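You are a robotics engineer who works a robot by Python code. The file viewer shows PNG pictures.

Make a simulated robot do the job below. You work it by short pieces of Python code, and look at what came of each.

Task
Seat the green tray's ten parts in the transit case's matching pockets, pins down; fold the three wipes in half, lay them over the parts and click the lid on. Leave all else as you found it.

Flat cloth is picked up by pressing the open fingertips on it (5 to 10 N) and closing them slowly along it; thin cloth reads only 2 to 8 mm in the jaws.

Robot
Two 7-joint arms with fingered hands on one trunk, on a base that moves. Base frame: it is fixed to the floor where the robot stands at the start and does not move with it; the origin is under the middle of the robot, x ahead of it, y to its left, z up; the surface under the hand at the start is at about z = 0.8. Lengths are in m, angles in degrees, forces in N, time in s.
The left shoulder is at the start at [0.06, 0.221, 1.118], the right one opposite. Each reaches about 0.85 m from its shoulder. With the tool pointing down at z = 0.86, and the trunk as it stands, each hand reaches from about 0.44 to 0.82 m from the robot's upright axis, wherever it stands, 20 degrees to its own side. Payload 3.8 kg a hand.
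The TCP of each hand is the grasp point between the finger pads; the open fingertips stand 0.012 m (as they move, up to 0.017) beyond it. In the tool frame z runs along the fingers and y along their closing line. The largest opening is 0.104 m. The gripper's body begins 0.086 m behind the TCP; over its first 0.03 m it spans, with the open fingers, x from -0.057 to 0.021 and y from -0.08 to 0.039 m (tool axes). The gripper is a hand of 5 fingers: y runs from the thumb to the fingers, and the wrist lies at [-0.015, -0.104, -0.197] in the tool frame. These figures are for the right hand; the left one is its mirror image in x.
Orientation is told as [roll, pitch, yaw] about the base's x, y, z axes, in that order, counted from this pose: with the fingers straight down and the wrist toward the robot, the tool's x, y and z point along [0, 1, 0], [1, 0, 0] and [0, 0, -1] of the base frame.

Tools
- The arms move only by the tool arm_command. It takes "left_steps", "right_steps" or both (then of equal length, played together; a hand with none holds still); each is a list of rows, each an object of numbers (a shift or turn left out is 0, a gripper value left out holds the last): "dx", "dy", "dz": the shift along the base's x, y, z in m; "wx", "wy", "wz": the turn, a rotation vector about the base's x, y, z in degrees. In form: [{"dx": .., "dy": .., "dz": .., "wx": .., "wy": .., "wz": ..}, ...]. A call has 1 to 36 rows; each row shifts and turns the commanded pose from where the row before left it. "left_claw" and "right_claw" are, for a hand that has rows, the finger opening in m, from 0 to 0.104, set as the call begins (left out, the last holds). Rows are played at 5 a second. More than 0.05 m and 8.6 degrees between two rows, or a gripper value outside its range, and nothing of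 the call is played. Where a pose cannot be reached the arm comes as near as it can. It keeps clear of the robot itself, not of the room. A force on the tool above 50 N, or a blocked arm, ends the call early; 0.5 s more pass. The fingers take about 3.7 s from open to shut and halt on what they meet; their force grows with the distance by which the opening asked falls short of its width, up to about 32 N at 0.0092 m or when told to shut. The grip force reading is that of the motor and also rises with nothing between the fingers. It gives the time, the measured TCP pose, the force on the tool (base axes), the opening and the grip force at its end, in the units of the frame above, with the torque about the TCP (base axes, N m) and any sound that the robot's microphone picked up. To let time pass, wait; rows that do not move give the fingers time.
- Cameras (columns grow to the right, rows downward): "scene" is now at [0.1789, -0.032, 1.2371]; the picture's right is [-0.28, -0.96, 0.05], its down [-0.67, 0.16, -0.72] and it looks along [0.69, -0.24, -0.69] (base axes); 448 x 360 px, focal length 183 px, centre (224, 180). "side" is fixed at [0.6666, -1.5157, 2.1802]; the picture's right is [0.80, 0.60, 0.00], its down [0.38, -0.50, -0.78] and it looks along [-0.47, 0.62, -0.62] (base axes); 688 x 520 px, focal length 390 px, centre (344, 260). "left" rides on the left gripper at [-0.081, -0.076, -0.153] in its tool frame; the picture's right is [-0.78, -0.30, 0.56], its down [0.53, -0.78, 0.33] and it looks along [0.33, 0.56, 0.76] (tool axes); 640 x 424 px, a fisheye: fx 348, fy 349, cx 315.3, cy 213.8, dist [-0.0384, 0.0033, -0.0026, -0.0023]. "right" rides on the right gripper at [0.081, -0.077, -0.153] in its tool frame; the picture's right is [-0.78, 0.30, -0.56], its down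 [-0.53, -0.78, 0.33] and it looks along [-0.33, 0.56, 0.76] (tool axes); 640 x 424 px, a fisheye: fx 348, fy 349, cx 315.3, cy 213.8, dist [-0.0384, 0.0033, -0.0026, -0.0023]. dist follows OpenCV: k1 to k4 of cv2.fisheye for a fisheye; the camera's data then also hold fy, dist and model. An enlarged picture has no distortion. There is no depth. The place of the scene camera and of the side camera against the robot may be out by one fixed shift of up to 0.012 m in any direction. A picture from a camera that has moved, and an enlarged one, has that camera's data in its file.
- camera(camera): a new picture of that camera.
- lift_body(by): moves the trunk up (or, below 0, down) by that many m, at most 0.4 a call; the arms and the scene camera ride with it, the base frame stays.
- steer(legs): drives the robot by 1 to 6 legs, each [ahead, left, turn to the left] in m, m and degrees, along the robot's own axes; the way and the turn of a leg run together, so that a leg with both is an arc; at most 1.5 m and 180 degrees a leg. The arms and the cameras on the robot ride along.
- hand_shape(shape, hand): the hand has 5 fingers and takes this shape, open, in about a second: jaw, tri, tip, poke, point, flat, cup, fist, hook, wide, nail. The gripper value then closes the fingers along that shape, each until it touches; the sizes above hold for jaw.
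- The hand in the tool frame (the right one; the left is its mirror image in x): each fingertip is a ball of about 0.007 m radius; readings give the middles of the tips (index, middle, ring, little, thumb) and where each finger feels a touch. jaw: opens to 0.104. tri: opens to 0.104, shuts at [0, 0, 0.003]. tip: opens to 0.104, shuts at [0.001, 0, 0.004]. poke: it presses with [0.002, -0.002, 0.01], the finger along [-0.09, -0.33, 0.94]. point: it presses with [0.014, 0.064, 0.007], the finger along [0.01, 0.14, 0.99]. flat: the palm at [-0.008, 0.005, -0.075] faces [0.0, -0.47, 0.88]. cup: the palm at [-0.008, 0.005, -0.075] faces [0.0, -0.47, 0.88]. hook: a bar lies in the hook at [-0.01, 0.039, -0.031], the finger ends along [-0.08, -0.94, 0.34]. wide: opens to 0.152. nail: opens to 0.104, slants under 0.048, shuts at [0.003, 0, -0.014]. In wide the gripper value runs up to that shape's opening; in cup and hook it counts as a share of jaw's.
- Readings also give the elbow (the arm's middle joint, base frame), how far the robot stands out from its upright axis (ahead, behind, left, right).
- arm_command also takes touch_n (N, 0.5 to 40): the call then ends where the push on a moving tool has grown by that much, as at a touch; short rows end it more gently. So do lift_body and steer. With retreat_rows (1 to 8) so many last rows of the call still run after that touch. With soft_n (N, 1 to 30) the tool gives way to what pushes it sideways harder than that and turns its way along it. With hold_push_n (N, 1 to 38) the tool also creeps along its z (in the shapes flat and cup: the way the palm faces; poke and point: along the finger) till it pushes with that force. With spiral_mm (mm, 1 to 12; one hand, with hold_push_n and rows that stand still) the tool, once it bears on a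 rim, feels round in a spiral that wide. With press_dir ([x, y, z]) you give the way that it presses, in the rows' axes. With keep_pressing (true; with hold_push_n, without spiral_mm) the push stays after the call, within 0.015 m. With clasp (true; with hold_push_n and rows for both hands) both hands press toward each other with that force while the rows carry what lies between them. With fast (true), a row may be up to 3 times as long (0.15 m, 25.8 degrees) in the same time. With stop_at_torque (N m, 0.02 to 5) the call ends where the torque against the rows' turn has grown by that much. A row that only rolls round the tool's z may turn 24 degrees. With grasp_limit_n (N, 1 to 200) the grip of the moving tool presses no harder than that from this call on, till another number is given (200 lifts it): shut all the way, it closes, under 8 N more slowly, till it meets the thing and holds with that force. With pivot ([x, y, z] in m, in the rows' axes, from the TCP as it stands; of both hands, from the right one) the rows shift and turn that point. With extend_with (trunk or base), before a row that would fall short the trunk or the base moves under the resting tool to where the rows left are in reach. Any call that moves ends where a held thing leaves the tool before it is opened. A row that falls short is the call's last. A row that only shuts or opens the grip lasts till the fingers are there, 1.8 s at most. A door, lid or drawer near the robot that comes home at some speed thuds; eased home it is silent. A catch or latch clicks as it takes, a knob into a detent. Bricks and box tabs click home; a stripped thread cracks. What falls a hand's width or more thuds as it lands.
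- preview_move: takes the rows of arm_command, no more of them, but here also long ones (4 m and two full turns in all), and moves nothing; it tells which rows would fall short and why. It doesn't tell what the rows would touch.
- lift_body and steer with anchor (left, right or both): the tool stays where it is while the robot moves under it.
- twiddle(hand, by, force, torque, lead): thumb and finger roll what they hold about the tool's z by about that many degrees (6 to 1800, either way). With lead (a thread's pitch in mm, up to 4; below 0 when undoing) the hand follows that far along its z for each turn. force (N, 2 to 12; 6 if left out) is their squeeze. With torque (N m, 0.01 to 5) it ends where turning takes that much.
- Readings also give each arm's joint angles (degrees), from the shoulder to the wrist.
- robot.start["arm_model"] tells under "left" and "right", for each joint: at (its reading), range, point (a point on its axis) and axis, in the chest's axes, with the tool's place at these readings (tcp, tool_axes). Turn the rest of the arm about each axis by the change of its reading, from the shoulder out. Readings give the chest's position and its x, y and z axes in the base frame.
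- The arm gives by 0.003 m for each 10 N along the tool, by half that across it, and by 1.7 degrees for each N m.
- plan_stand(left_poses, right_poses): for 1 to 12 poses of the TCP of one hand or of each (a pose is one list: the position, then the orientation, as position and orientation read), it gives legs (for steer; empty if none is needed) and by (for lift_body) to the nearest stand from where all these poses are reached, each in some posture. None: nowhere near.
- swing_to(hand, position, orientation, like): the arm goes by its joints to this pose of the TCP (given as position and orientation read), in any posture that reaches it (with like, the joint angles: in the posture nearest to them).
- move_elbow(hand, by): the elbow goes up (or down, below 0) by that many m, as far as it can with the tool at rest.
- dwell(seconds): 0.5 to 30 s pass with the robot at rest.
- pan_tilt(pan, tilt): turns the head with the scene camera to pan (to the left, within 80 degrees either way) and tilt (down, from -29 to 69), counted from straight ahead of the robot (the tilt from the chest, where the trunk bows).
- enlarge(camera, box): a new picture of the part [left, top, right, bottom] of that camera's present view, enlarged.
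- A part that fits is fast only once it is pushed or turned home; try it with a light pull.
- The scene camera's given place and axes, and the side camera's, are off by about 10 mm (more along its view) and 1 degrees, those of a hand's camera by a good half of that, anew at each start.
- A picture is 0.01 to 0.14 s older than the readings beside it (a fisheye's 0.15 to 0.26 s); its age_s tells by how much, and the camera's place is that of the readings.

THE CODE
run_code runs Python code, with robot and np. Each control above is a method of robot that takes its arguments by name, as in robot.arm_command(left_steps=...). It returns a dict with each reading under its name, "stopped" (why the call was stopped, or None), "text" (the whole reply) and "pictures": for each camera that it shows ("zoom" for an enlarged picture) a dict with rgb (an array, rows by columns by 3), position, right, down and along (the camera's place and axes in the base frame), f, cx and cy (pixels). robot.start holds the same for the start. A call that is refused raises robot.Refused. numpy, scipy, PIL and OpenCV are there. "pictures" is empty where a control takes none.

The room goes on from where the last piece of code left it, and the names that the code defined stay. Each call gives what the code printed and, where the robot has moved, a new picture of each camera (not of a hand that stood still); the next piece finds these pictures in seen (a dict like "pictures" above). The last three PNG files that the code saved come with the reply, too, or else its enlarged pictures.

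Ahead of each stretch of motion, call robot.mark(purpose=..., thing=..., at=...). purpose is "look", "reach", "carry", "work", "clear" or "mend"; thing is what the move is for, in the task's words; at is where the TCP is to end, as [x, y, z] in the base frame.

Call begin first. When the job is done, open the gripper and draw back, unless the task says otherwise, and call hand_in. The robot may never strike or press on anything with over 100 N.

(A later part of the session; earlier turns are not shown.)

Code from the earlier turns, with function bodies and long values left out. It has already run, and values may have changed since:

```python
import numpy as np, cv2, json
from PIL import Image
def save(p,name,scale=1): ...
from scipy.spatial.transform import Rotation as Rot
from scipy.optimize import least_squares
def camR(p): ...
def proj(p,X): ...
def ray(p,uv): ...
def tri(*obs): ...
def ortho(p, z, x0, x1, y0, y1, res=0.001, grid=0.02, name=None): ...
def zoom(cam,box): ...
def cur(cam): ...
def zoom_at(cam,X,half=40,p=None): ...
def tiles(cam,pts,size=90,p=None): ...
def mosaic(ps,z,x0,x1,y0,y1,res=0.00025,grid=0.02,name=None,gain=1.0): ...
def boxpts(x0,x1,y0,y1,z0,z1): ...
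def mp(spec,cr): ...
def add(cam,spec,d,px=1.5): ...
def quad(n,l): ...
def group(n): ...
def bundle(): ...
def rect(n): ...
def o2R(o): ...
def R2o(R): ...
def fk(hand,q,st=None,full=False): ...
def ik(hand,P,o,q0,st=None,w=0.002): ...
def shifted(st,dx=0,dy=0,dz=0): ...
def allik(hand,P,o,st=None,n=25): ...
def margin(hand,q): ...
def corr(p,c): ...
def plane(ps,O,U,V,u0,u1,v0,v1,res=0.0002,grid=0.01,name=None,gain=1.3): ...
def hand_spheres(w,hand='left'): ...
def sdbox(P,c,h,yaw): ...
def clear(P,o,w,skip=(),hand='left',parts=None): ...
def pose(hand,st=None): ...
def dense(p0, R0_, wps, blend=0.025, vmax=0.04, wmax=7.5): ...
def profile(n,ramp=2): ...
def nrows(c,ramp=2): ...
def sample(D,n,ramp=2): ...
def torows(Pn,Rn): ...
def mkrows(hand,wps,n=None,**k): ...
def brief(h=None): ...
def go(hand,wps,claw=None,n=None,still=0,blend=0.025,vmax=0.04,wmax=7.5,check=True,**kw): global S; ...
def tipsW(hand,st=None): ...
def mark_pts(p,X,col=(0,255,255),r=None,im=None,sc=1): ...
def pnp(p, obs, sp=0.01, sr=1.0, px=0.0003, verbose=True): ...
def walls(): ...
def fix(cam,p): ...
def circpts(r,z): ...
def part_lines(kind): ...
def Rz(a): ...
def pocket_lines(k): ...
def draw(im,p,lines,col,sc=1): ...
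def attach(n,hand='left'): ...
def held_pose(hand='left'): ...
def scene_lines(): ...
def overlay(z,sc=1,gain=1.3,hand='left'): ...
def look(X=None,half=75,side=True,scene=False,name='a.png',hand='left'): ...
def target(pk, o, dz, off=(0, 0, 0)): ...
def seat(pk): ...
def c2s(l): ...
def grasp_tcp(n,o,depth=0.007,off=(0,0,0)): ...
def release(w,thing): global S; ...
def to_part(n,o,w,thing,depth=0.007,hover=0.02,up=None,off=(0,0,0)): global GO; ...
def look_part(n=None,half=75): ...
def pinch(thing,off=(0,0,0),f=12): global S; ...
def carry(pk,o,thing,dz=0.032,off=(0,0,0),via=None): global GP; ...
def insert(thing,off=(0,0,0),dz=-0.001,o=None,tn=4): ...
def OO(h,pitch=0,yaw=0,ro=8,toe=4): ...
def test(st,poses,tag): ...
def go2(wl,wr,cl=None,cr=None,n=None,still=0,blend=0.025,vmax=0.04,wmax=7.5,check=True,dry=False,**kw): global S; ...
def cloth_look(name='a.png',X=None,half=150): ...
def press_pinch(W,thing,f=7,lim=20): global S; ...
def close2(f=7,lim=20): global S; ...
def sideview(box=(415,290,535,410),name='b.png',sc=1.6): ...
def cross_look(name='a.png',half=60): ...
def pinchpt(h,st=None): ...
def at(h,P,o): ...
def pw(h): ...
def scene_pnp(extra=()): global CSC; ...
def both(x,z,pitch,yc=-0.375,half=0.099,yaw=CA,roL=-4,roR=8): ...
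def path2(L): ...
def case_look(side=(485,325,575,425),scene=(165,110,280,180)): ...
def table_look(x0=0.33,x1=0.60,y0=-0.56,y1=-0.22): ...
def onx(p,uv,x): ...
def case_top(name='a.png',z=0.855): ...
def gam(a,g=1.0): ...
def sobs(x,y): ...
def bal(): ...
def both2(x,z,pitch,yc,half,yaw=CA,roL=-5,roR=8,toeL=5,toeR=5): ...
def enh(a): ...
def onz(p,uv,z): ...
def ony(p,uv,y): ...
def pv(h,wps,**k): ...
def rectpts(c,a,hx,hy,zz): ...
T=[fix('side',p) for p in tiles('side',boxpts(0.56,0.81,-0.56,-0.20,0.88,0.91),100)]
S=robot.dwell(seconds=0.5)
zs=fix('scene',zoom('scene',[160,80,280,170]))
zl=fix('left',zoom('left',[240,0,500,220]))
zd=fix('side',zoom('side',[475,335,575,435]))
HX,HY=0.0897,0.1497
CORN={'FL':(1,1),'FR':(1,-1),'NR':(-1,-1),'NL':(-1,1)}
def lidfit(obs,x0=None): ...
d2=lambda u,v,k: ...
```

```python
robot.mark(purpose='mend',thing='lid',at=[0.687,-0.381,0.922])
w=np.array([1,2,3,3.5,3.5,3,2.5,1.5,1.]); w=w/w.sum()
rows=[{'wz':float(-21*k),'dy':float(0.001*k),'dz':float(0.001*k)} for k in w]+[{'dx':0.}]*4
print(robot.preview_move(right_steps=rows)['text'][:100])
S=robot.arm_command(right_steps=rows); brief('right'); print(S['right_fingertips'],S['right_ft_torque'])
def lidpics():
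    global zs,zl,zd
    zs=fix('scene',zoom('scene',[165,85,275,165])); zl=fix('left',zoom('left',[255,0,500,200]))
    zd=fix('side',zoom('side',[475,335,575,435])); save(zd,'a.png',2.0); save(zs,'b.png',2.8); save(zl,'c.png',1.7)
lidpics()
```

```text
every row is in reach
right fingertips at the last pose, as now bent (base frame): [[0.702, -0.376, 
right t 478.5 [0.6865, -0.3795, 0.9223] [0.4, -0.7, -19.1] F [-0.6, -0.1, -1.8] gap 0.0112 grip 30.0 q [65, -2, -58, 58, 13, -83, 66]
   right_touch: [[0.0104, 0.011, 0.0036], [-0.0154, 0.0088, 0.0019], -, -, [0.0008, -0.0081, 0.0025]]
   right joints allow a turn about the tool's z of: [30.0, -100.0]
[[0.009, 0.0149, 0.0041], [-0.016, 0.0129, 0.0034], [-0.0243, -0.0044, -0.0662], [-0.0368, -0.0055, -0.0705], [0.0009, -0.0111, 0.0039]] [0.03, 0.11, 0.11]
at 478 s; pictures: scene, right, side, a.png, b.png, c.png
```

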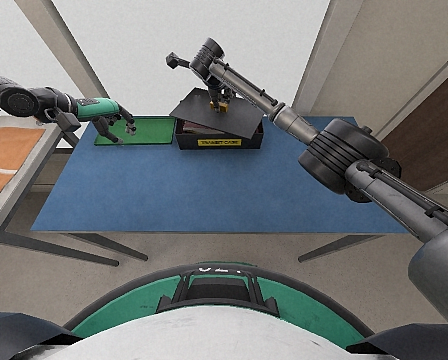

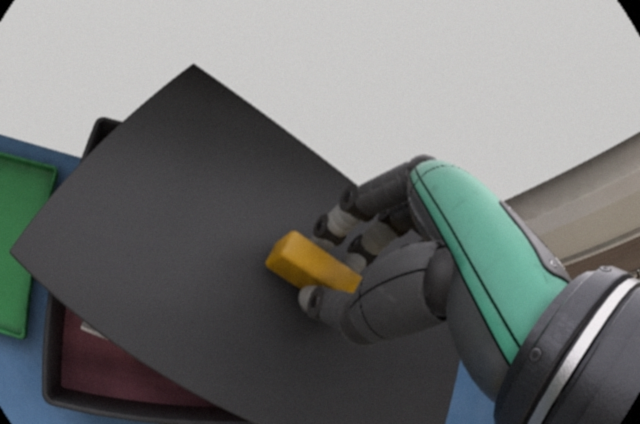

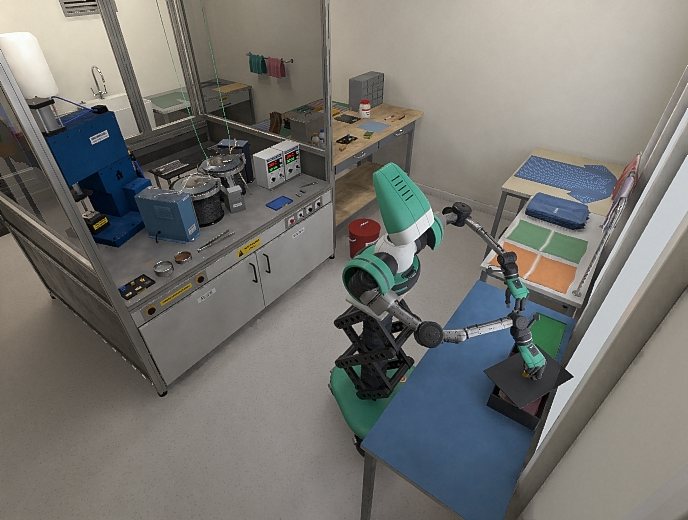

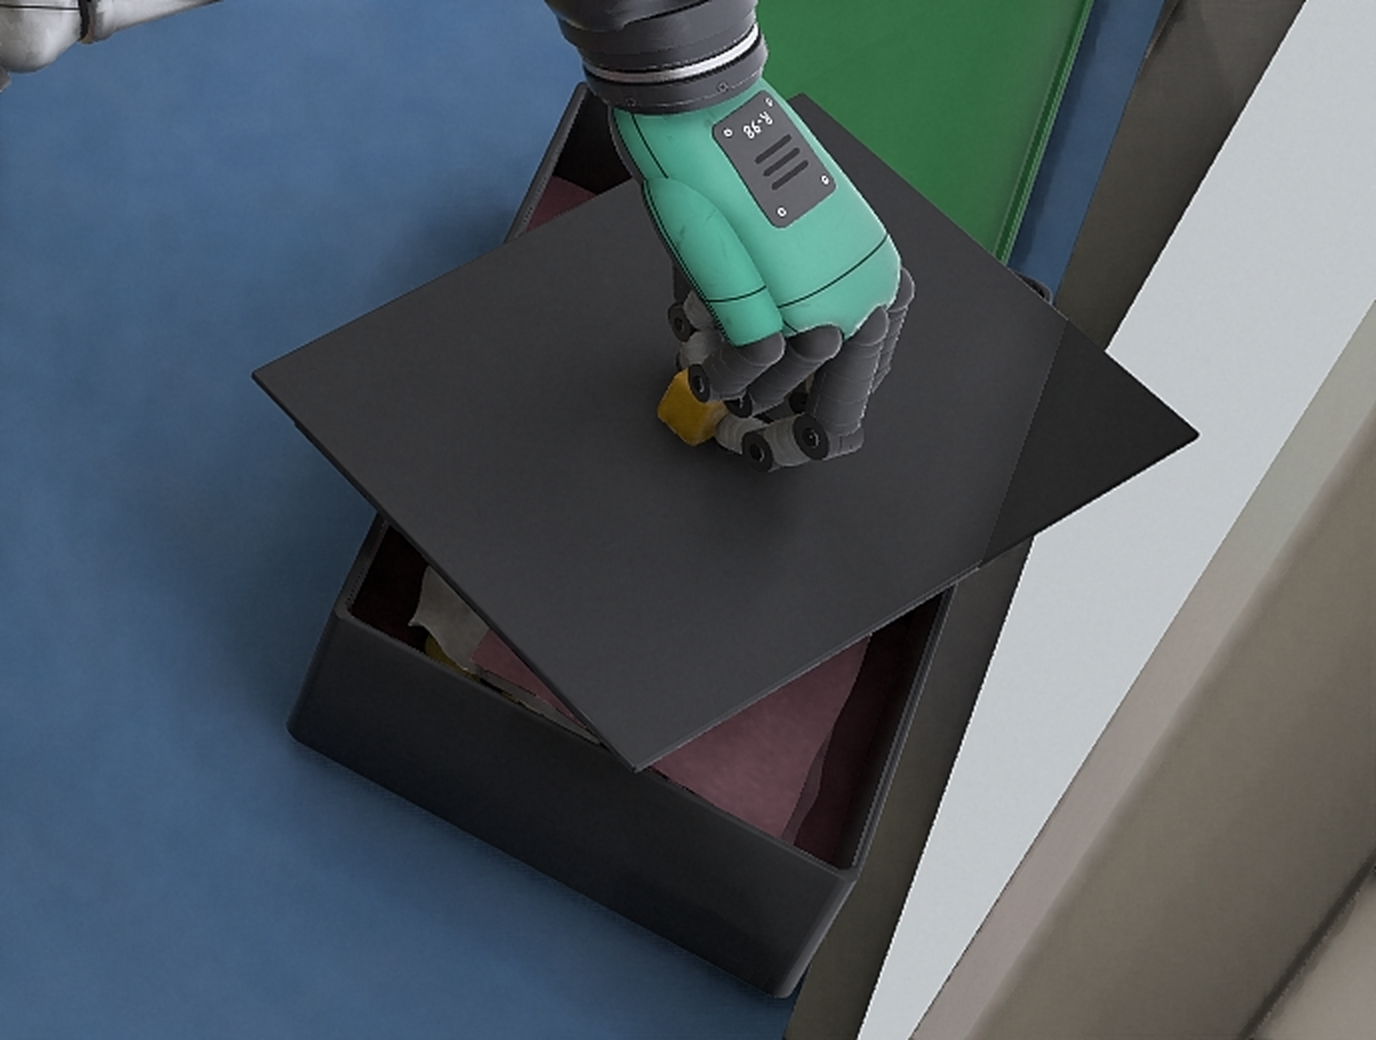

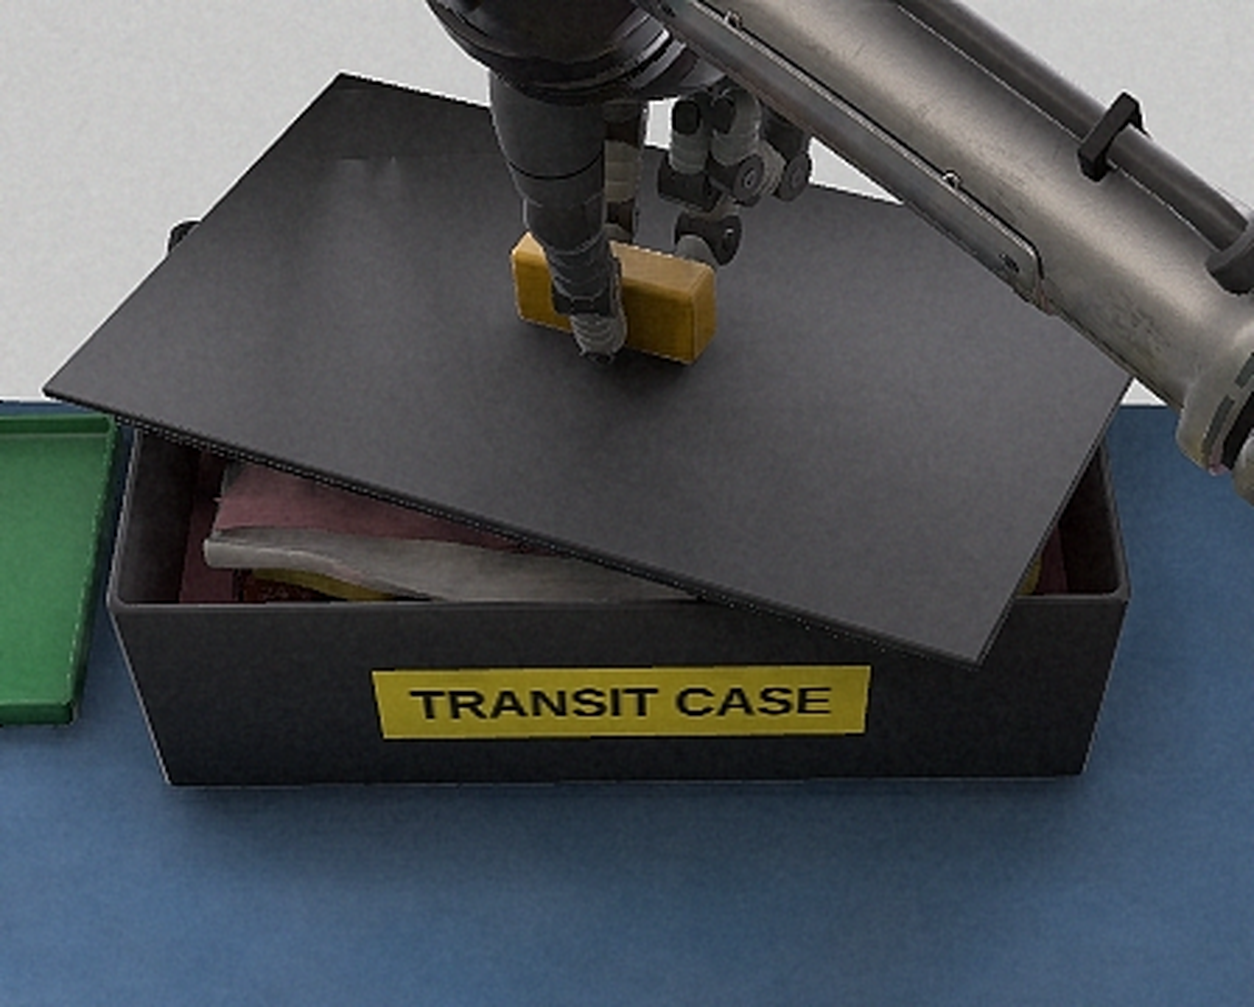

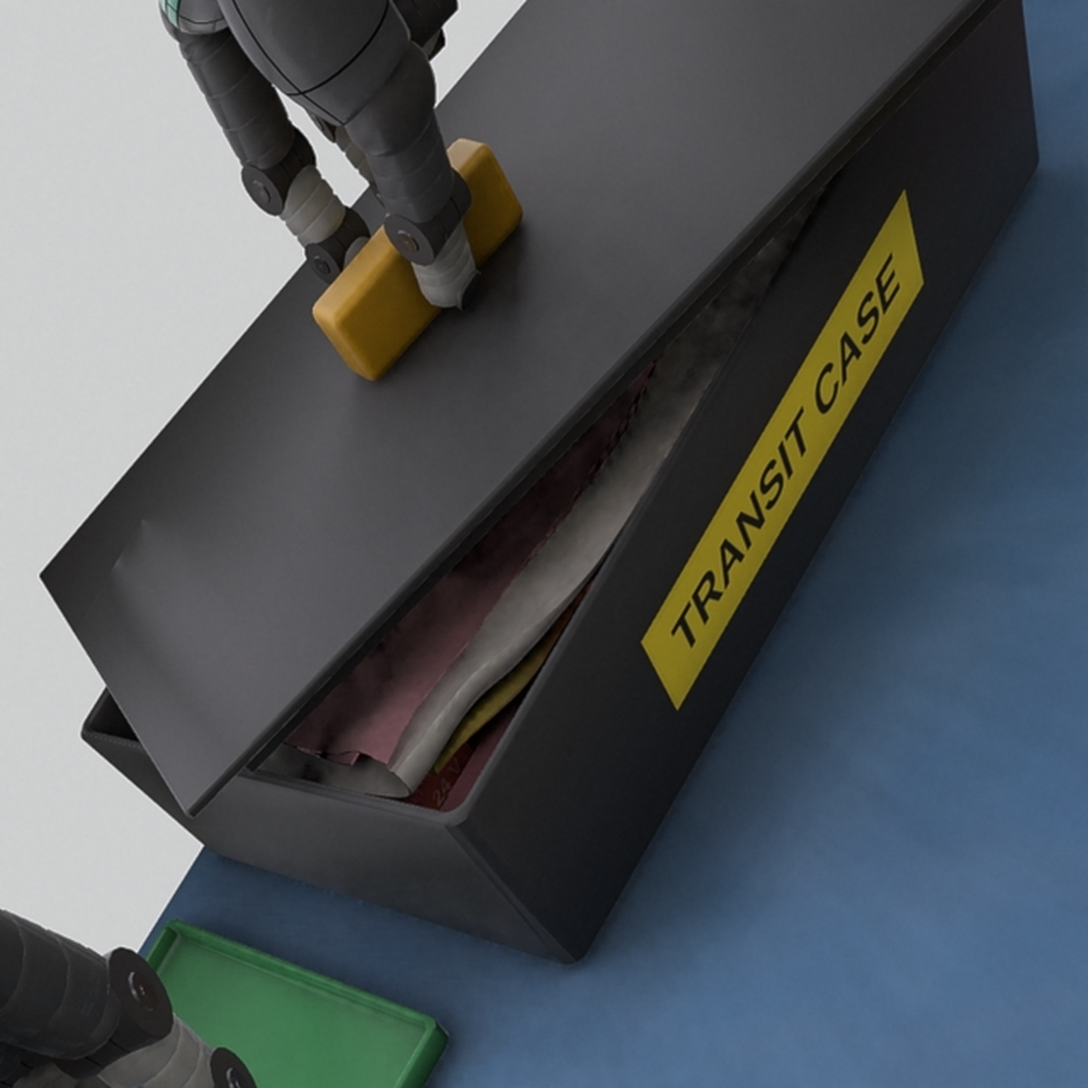

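```python
w=np.array([1,2,3,3.5,3.5,3,2.5,1.5,1.,0,0]); w=w/w.sum()
dz=np.array([0,0,0,0,0.001,0.002,0.002,0.002,0.002,0.002,0.001])
rows=[{'wz':float(20.5*k),'dz':float(-d)} for k,d in zip(w,dz)]+[{'dx':0.}]*3
S=robot.arm_command(right_steps=rows,grasp_limit_n=15); brief('right'); print(S['right_fingertips'],S['right_ft_torque'],S.get('right_mean force'))
lidpics()
```

```text
right t 481.4 [0.687, -0.3802, 0.9104] [0.1, -0.6, 1.2] F [0.1, -0.1, -1.9] gap 0.0126 grip 15.0 q [62, 5, -57, 64, 21, -72, 47]
   right_touch: [[0.0091, 0.0112, 0.0036], [-0.0099, 0.0111, 0.004], -, -, [0.0003, -0.0073, 0.0041]]
   right joints allow a turn about the tool's z of: [50.0, -70.0]
[[0.0088, 0.0161, 0.0034], [-0.0088, 0.0158, 0.0042], [-0.0243, -0.0044, -0.0662], [-0.0368, -0.0055, -0.0705], [0.0, -0.012, 0.0031]] [0.01, 0.06, 0.01] [0.06, -0.18, -1.8]
at 481 s; pictures: scene, right, side, a.png, b.png, c.png
```

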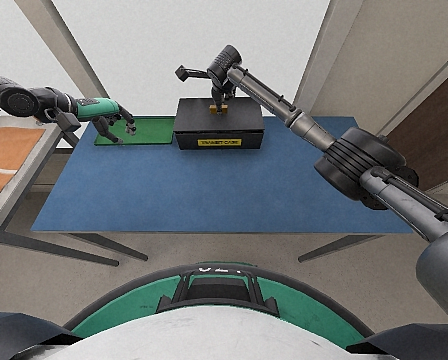

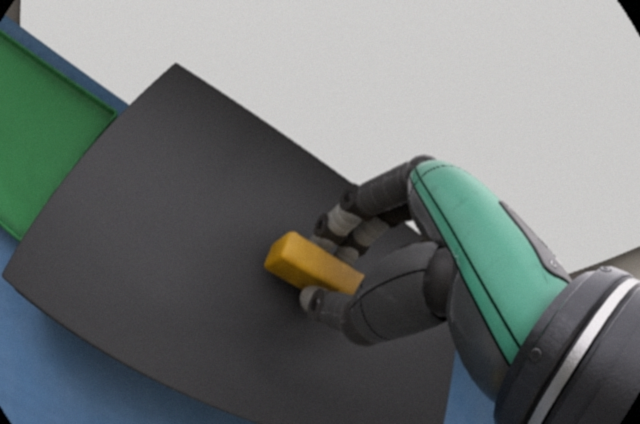

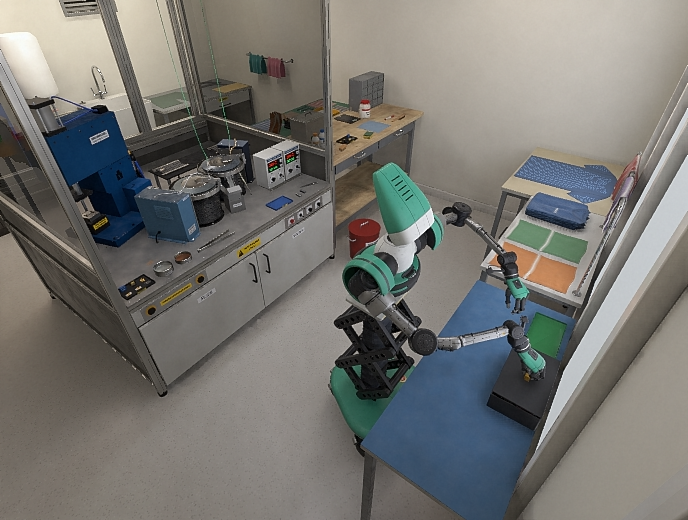

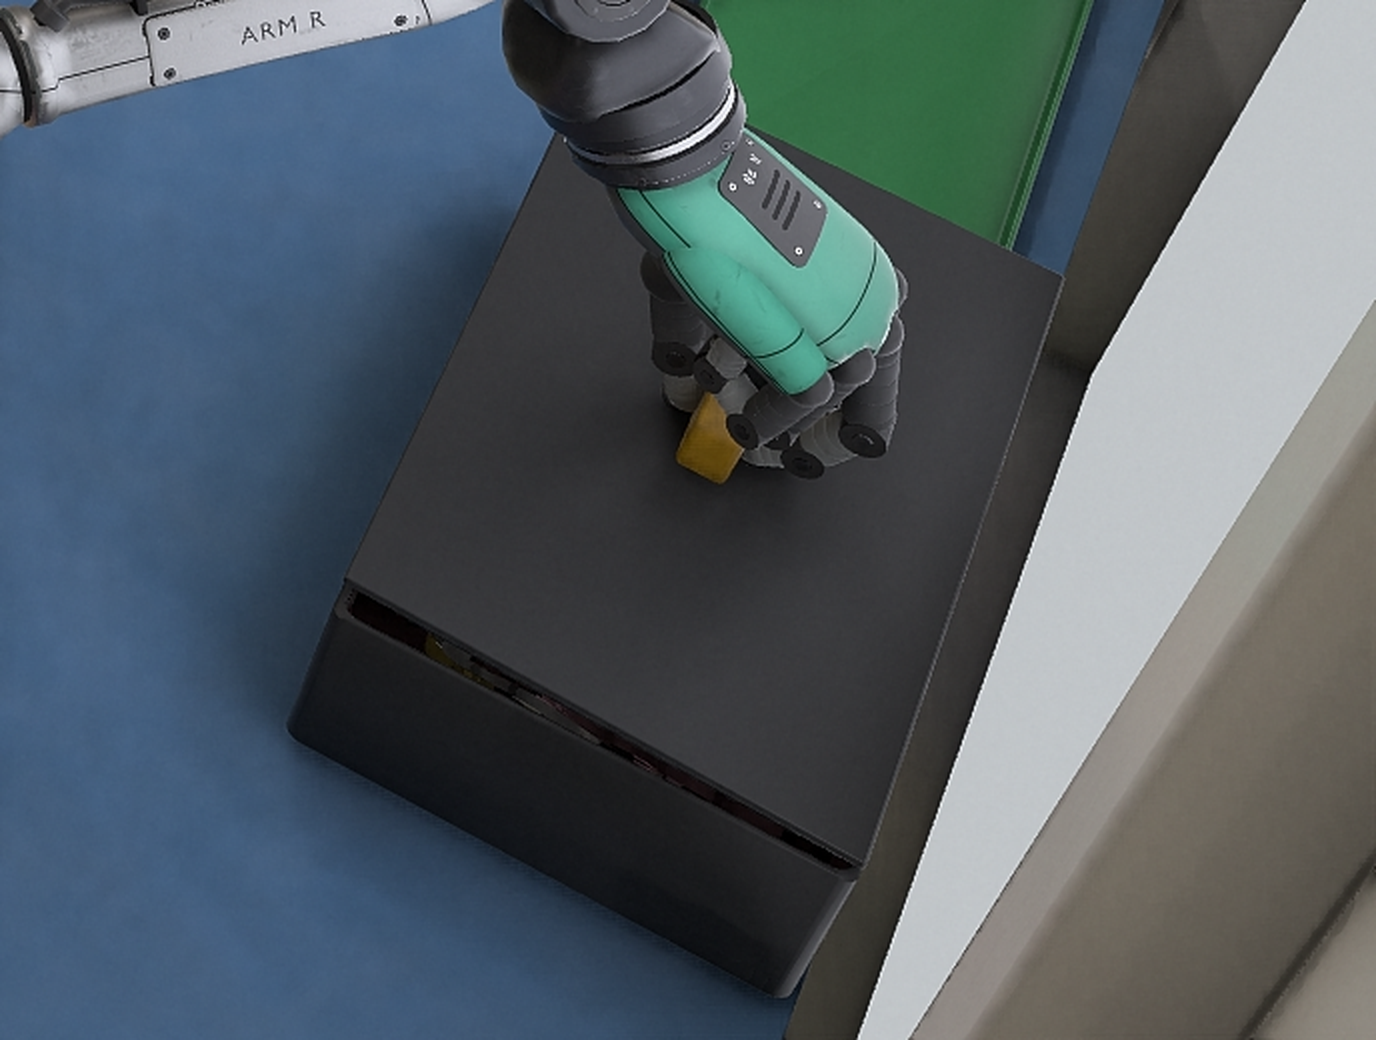

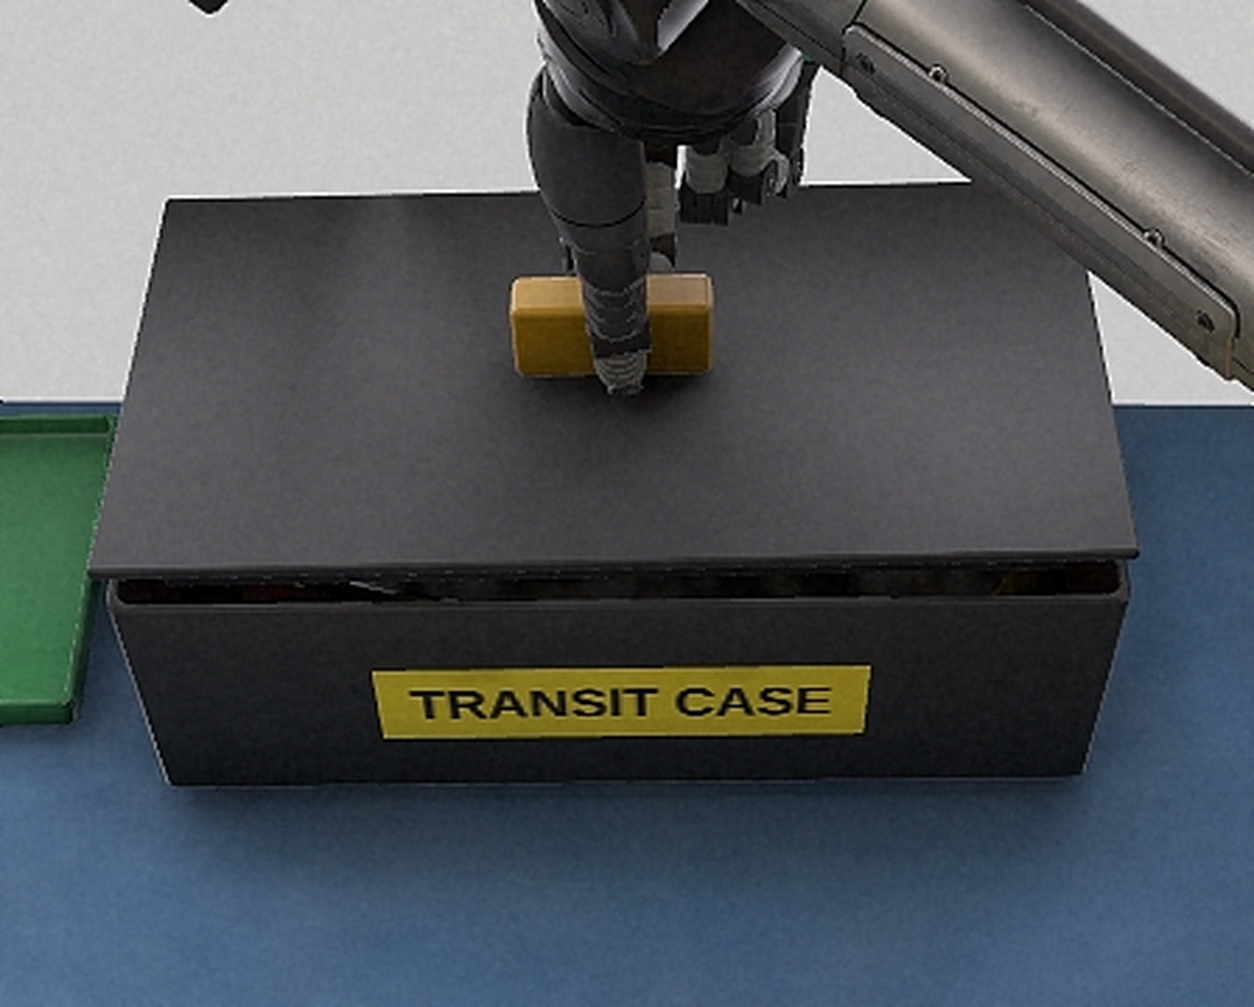

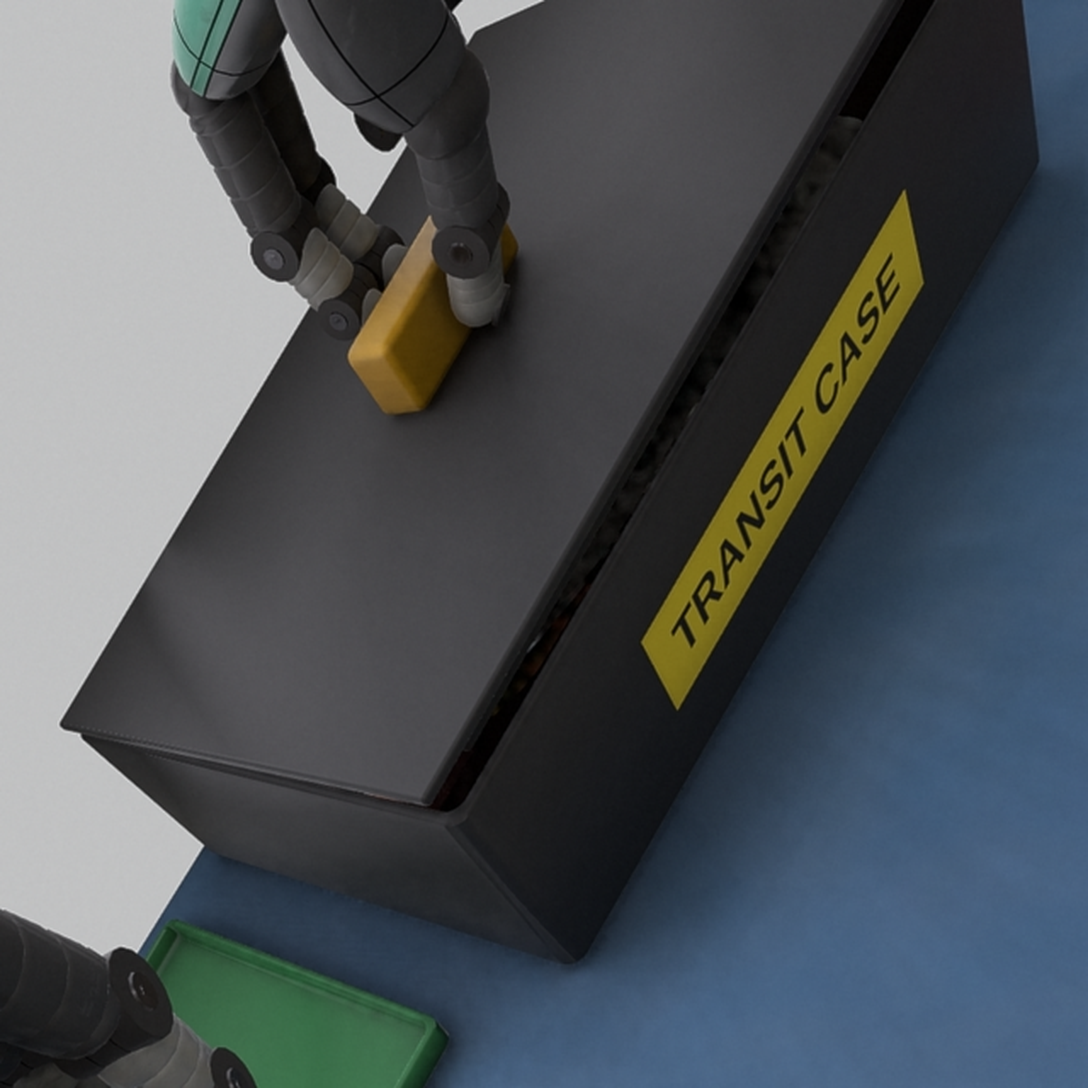

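```python
xl=lidfit([(zd,'FL',d2(1063.5,277,2)),(zd,'NR',d2(344.5,579,2)),(zd,'FR',d2(864,865,2)),(zs,'FL',d2(166,199,2.8)),(zs,'NL',d2(89,572,2.8)),(zs,'NR',d2(1139,549,2.8))])
xc=lidfit([(zd,'FL',d2(1053,287,2)),(zd,'NR',d2(334,610,2)),(zd,'FR',d2(853,880,2)),(zd,'NL',d2(584,80,2)),(zs,'NL',d2(105,605,2.8)),(zs,'NR',d2(1131,596,2.8)),(zs,'FL',d2(171,219,2.8))])
ims=[]
for X in ([0.598,-0.532,0.885],[0.778,-0.528,0.885]):
    z=fix('side',zoom_at('side',X,10)); ims.append(z['rgb'][:,:520] if z['rgb'].shape[1]<530 else z['rgb'])
Image.fromarray(gam(np.hstack(ims),1.8) if False else (255*(np.hstack(ims)/255.)**(1/1.8)).astype(np.uint8)).save('a.png')
ims=[]
for X in ([0.591,-0.235,0.885],[0.598,-0.532,0.885]):
    z=fix('scene',zoom_at('scene',X,12)); ims.append(z['rgb'])
Image.fromarray((255*(np.hstack(ims)/255.)**(1/1.8)).astype(np.uint8)).resize((1344,540)).save('b.png')
z=zoom('left',[262,110,402,175]); Image.fromarray((255*(z['rgb']/255.)**(1/1.8)).astype(np.uint8)).resize((1280,1280)).save('c.png')
```

```text
lid [ 0.684  -0.379   0.8941] [-1.08  1.73  1.3 ] rms mm 0.64
lid [ 0.6839 -0.3799  0.882 ] [-0.41 -0.59  1.44] rms mm 0.60
at 481 s; pictures: a.png, b.png, c.png
```

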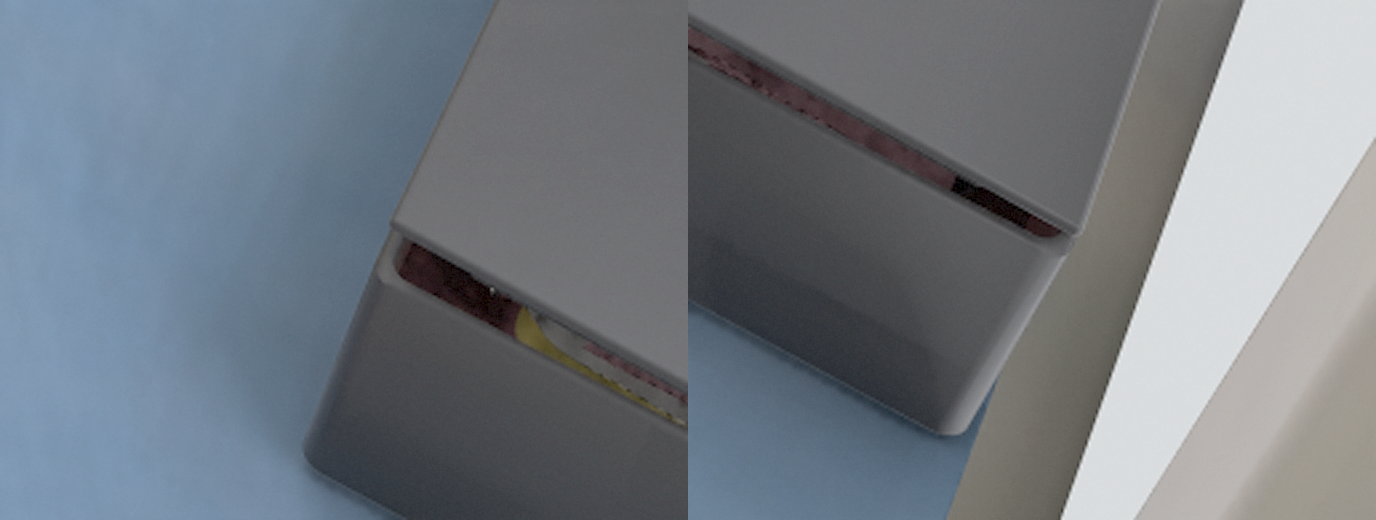

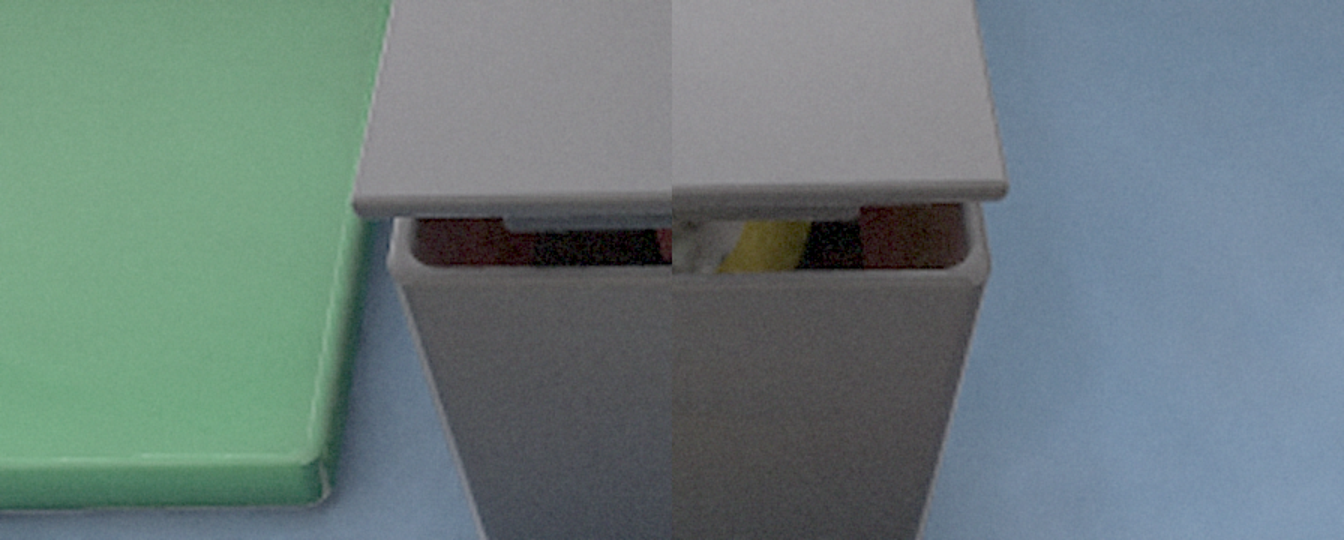

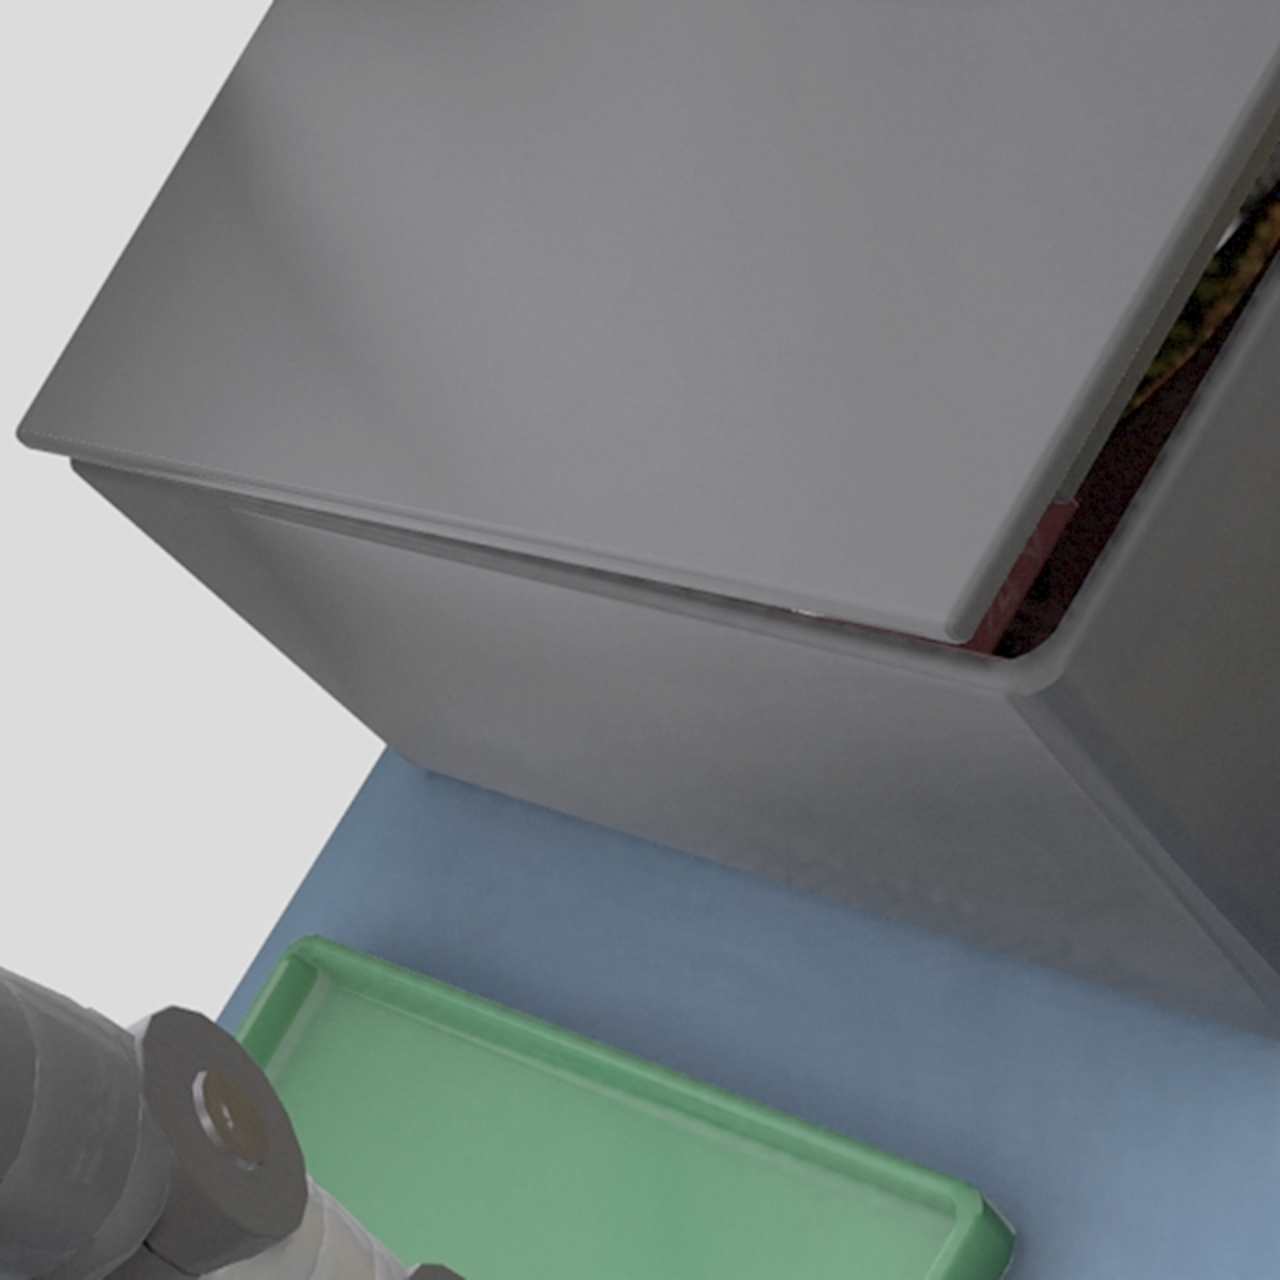

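```python
robot.mark(purpose='carry',thing='lid',at=[0.687,-0.381,0.901])
rows=[{'wy':-1.1,'wx':0.3,'dy':-0.0005,'wz':0.05}]*2+[{'dz':-0.002}]*6
S=robot.arm_command(right_steps=rows,pivot=[-0.003,0.001,-0.016],touch_n=5); brief('right'); print(S['right_fingertips'],S['right_ft_torque'])
print([l for l in S['text'].split('\n') if 'sound' in l.lower() or 'click' in l.lower()])
lidpics()
```

```text
right t 483.8 [0.6864, -0.3811, 0.9023] [1.0, -2.8, 1.2] F [-0.1, -0.4, -1.1] gap 0.0126 grip 15.3 q [60, 6, -57, 66, 19, -70, 49]
STOPPED stopped in row 8 (right hand): the force on the tool changed by as much as was asked; the commanded pose now lies on the row's line, as far along as the tool got
   right_touch: [[0.0095, 0.0113, 0.0036], [-0.0087, 0.0109, 0.0043], -, -, [0.0012, -0.0079, 0.0044]]
   right joints allow a turn about the tool's z of: [50.0, -80.0]
   stopped in row 8 (right hand): the force on the tool changed by as much as was asked; the commanded pose now lies on the row's line, as far along as the tool got
[[0.009, 0.0147, 0.0042], [-0.0088, 0.0158, 0.0042], [-0.0243, -0.0044, -0.0662], [-0.0368, -0.0055, -0.0705], [0.0, -0.012, 0.0031]] [-0.01, -0.01, -0.02]
[]
at 484 s; pictures: scene, right, side, a.png, b.png, c.png
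```

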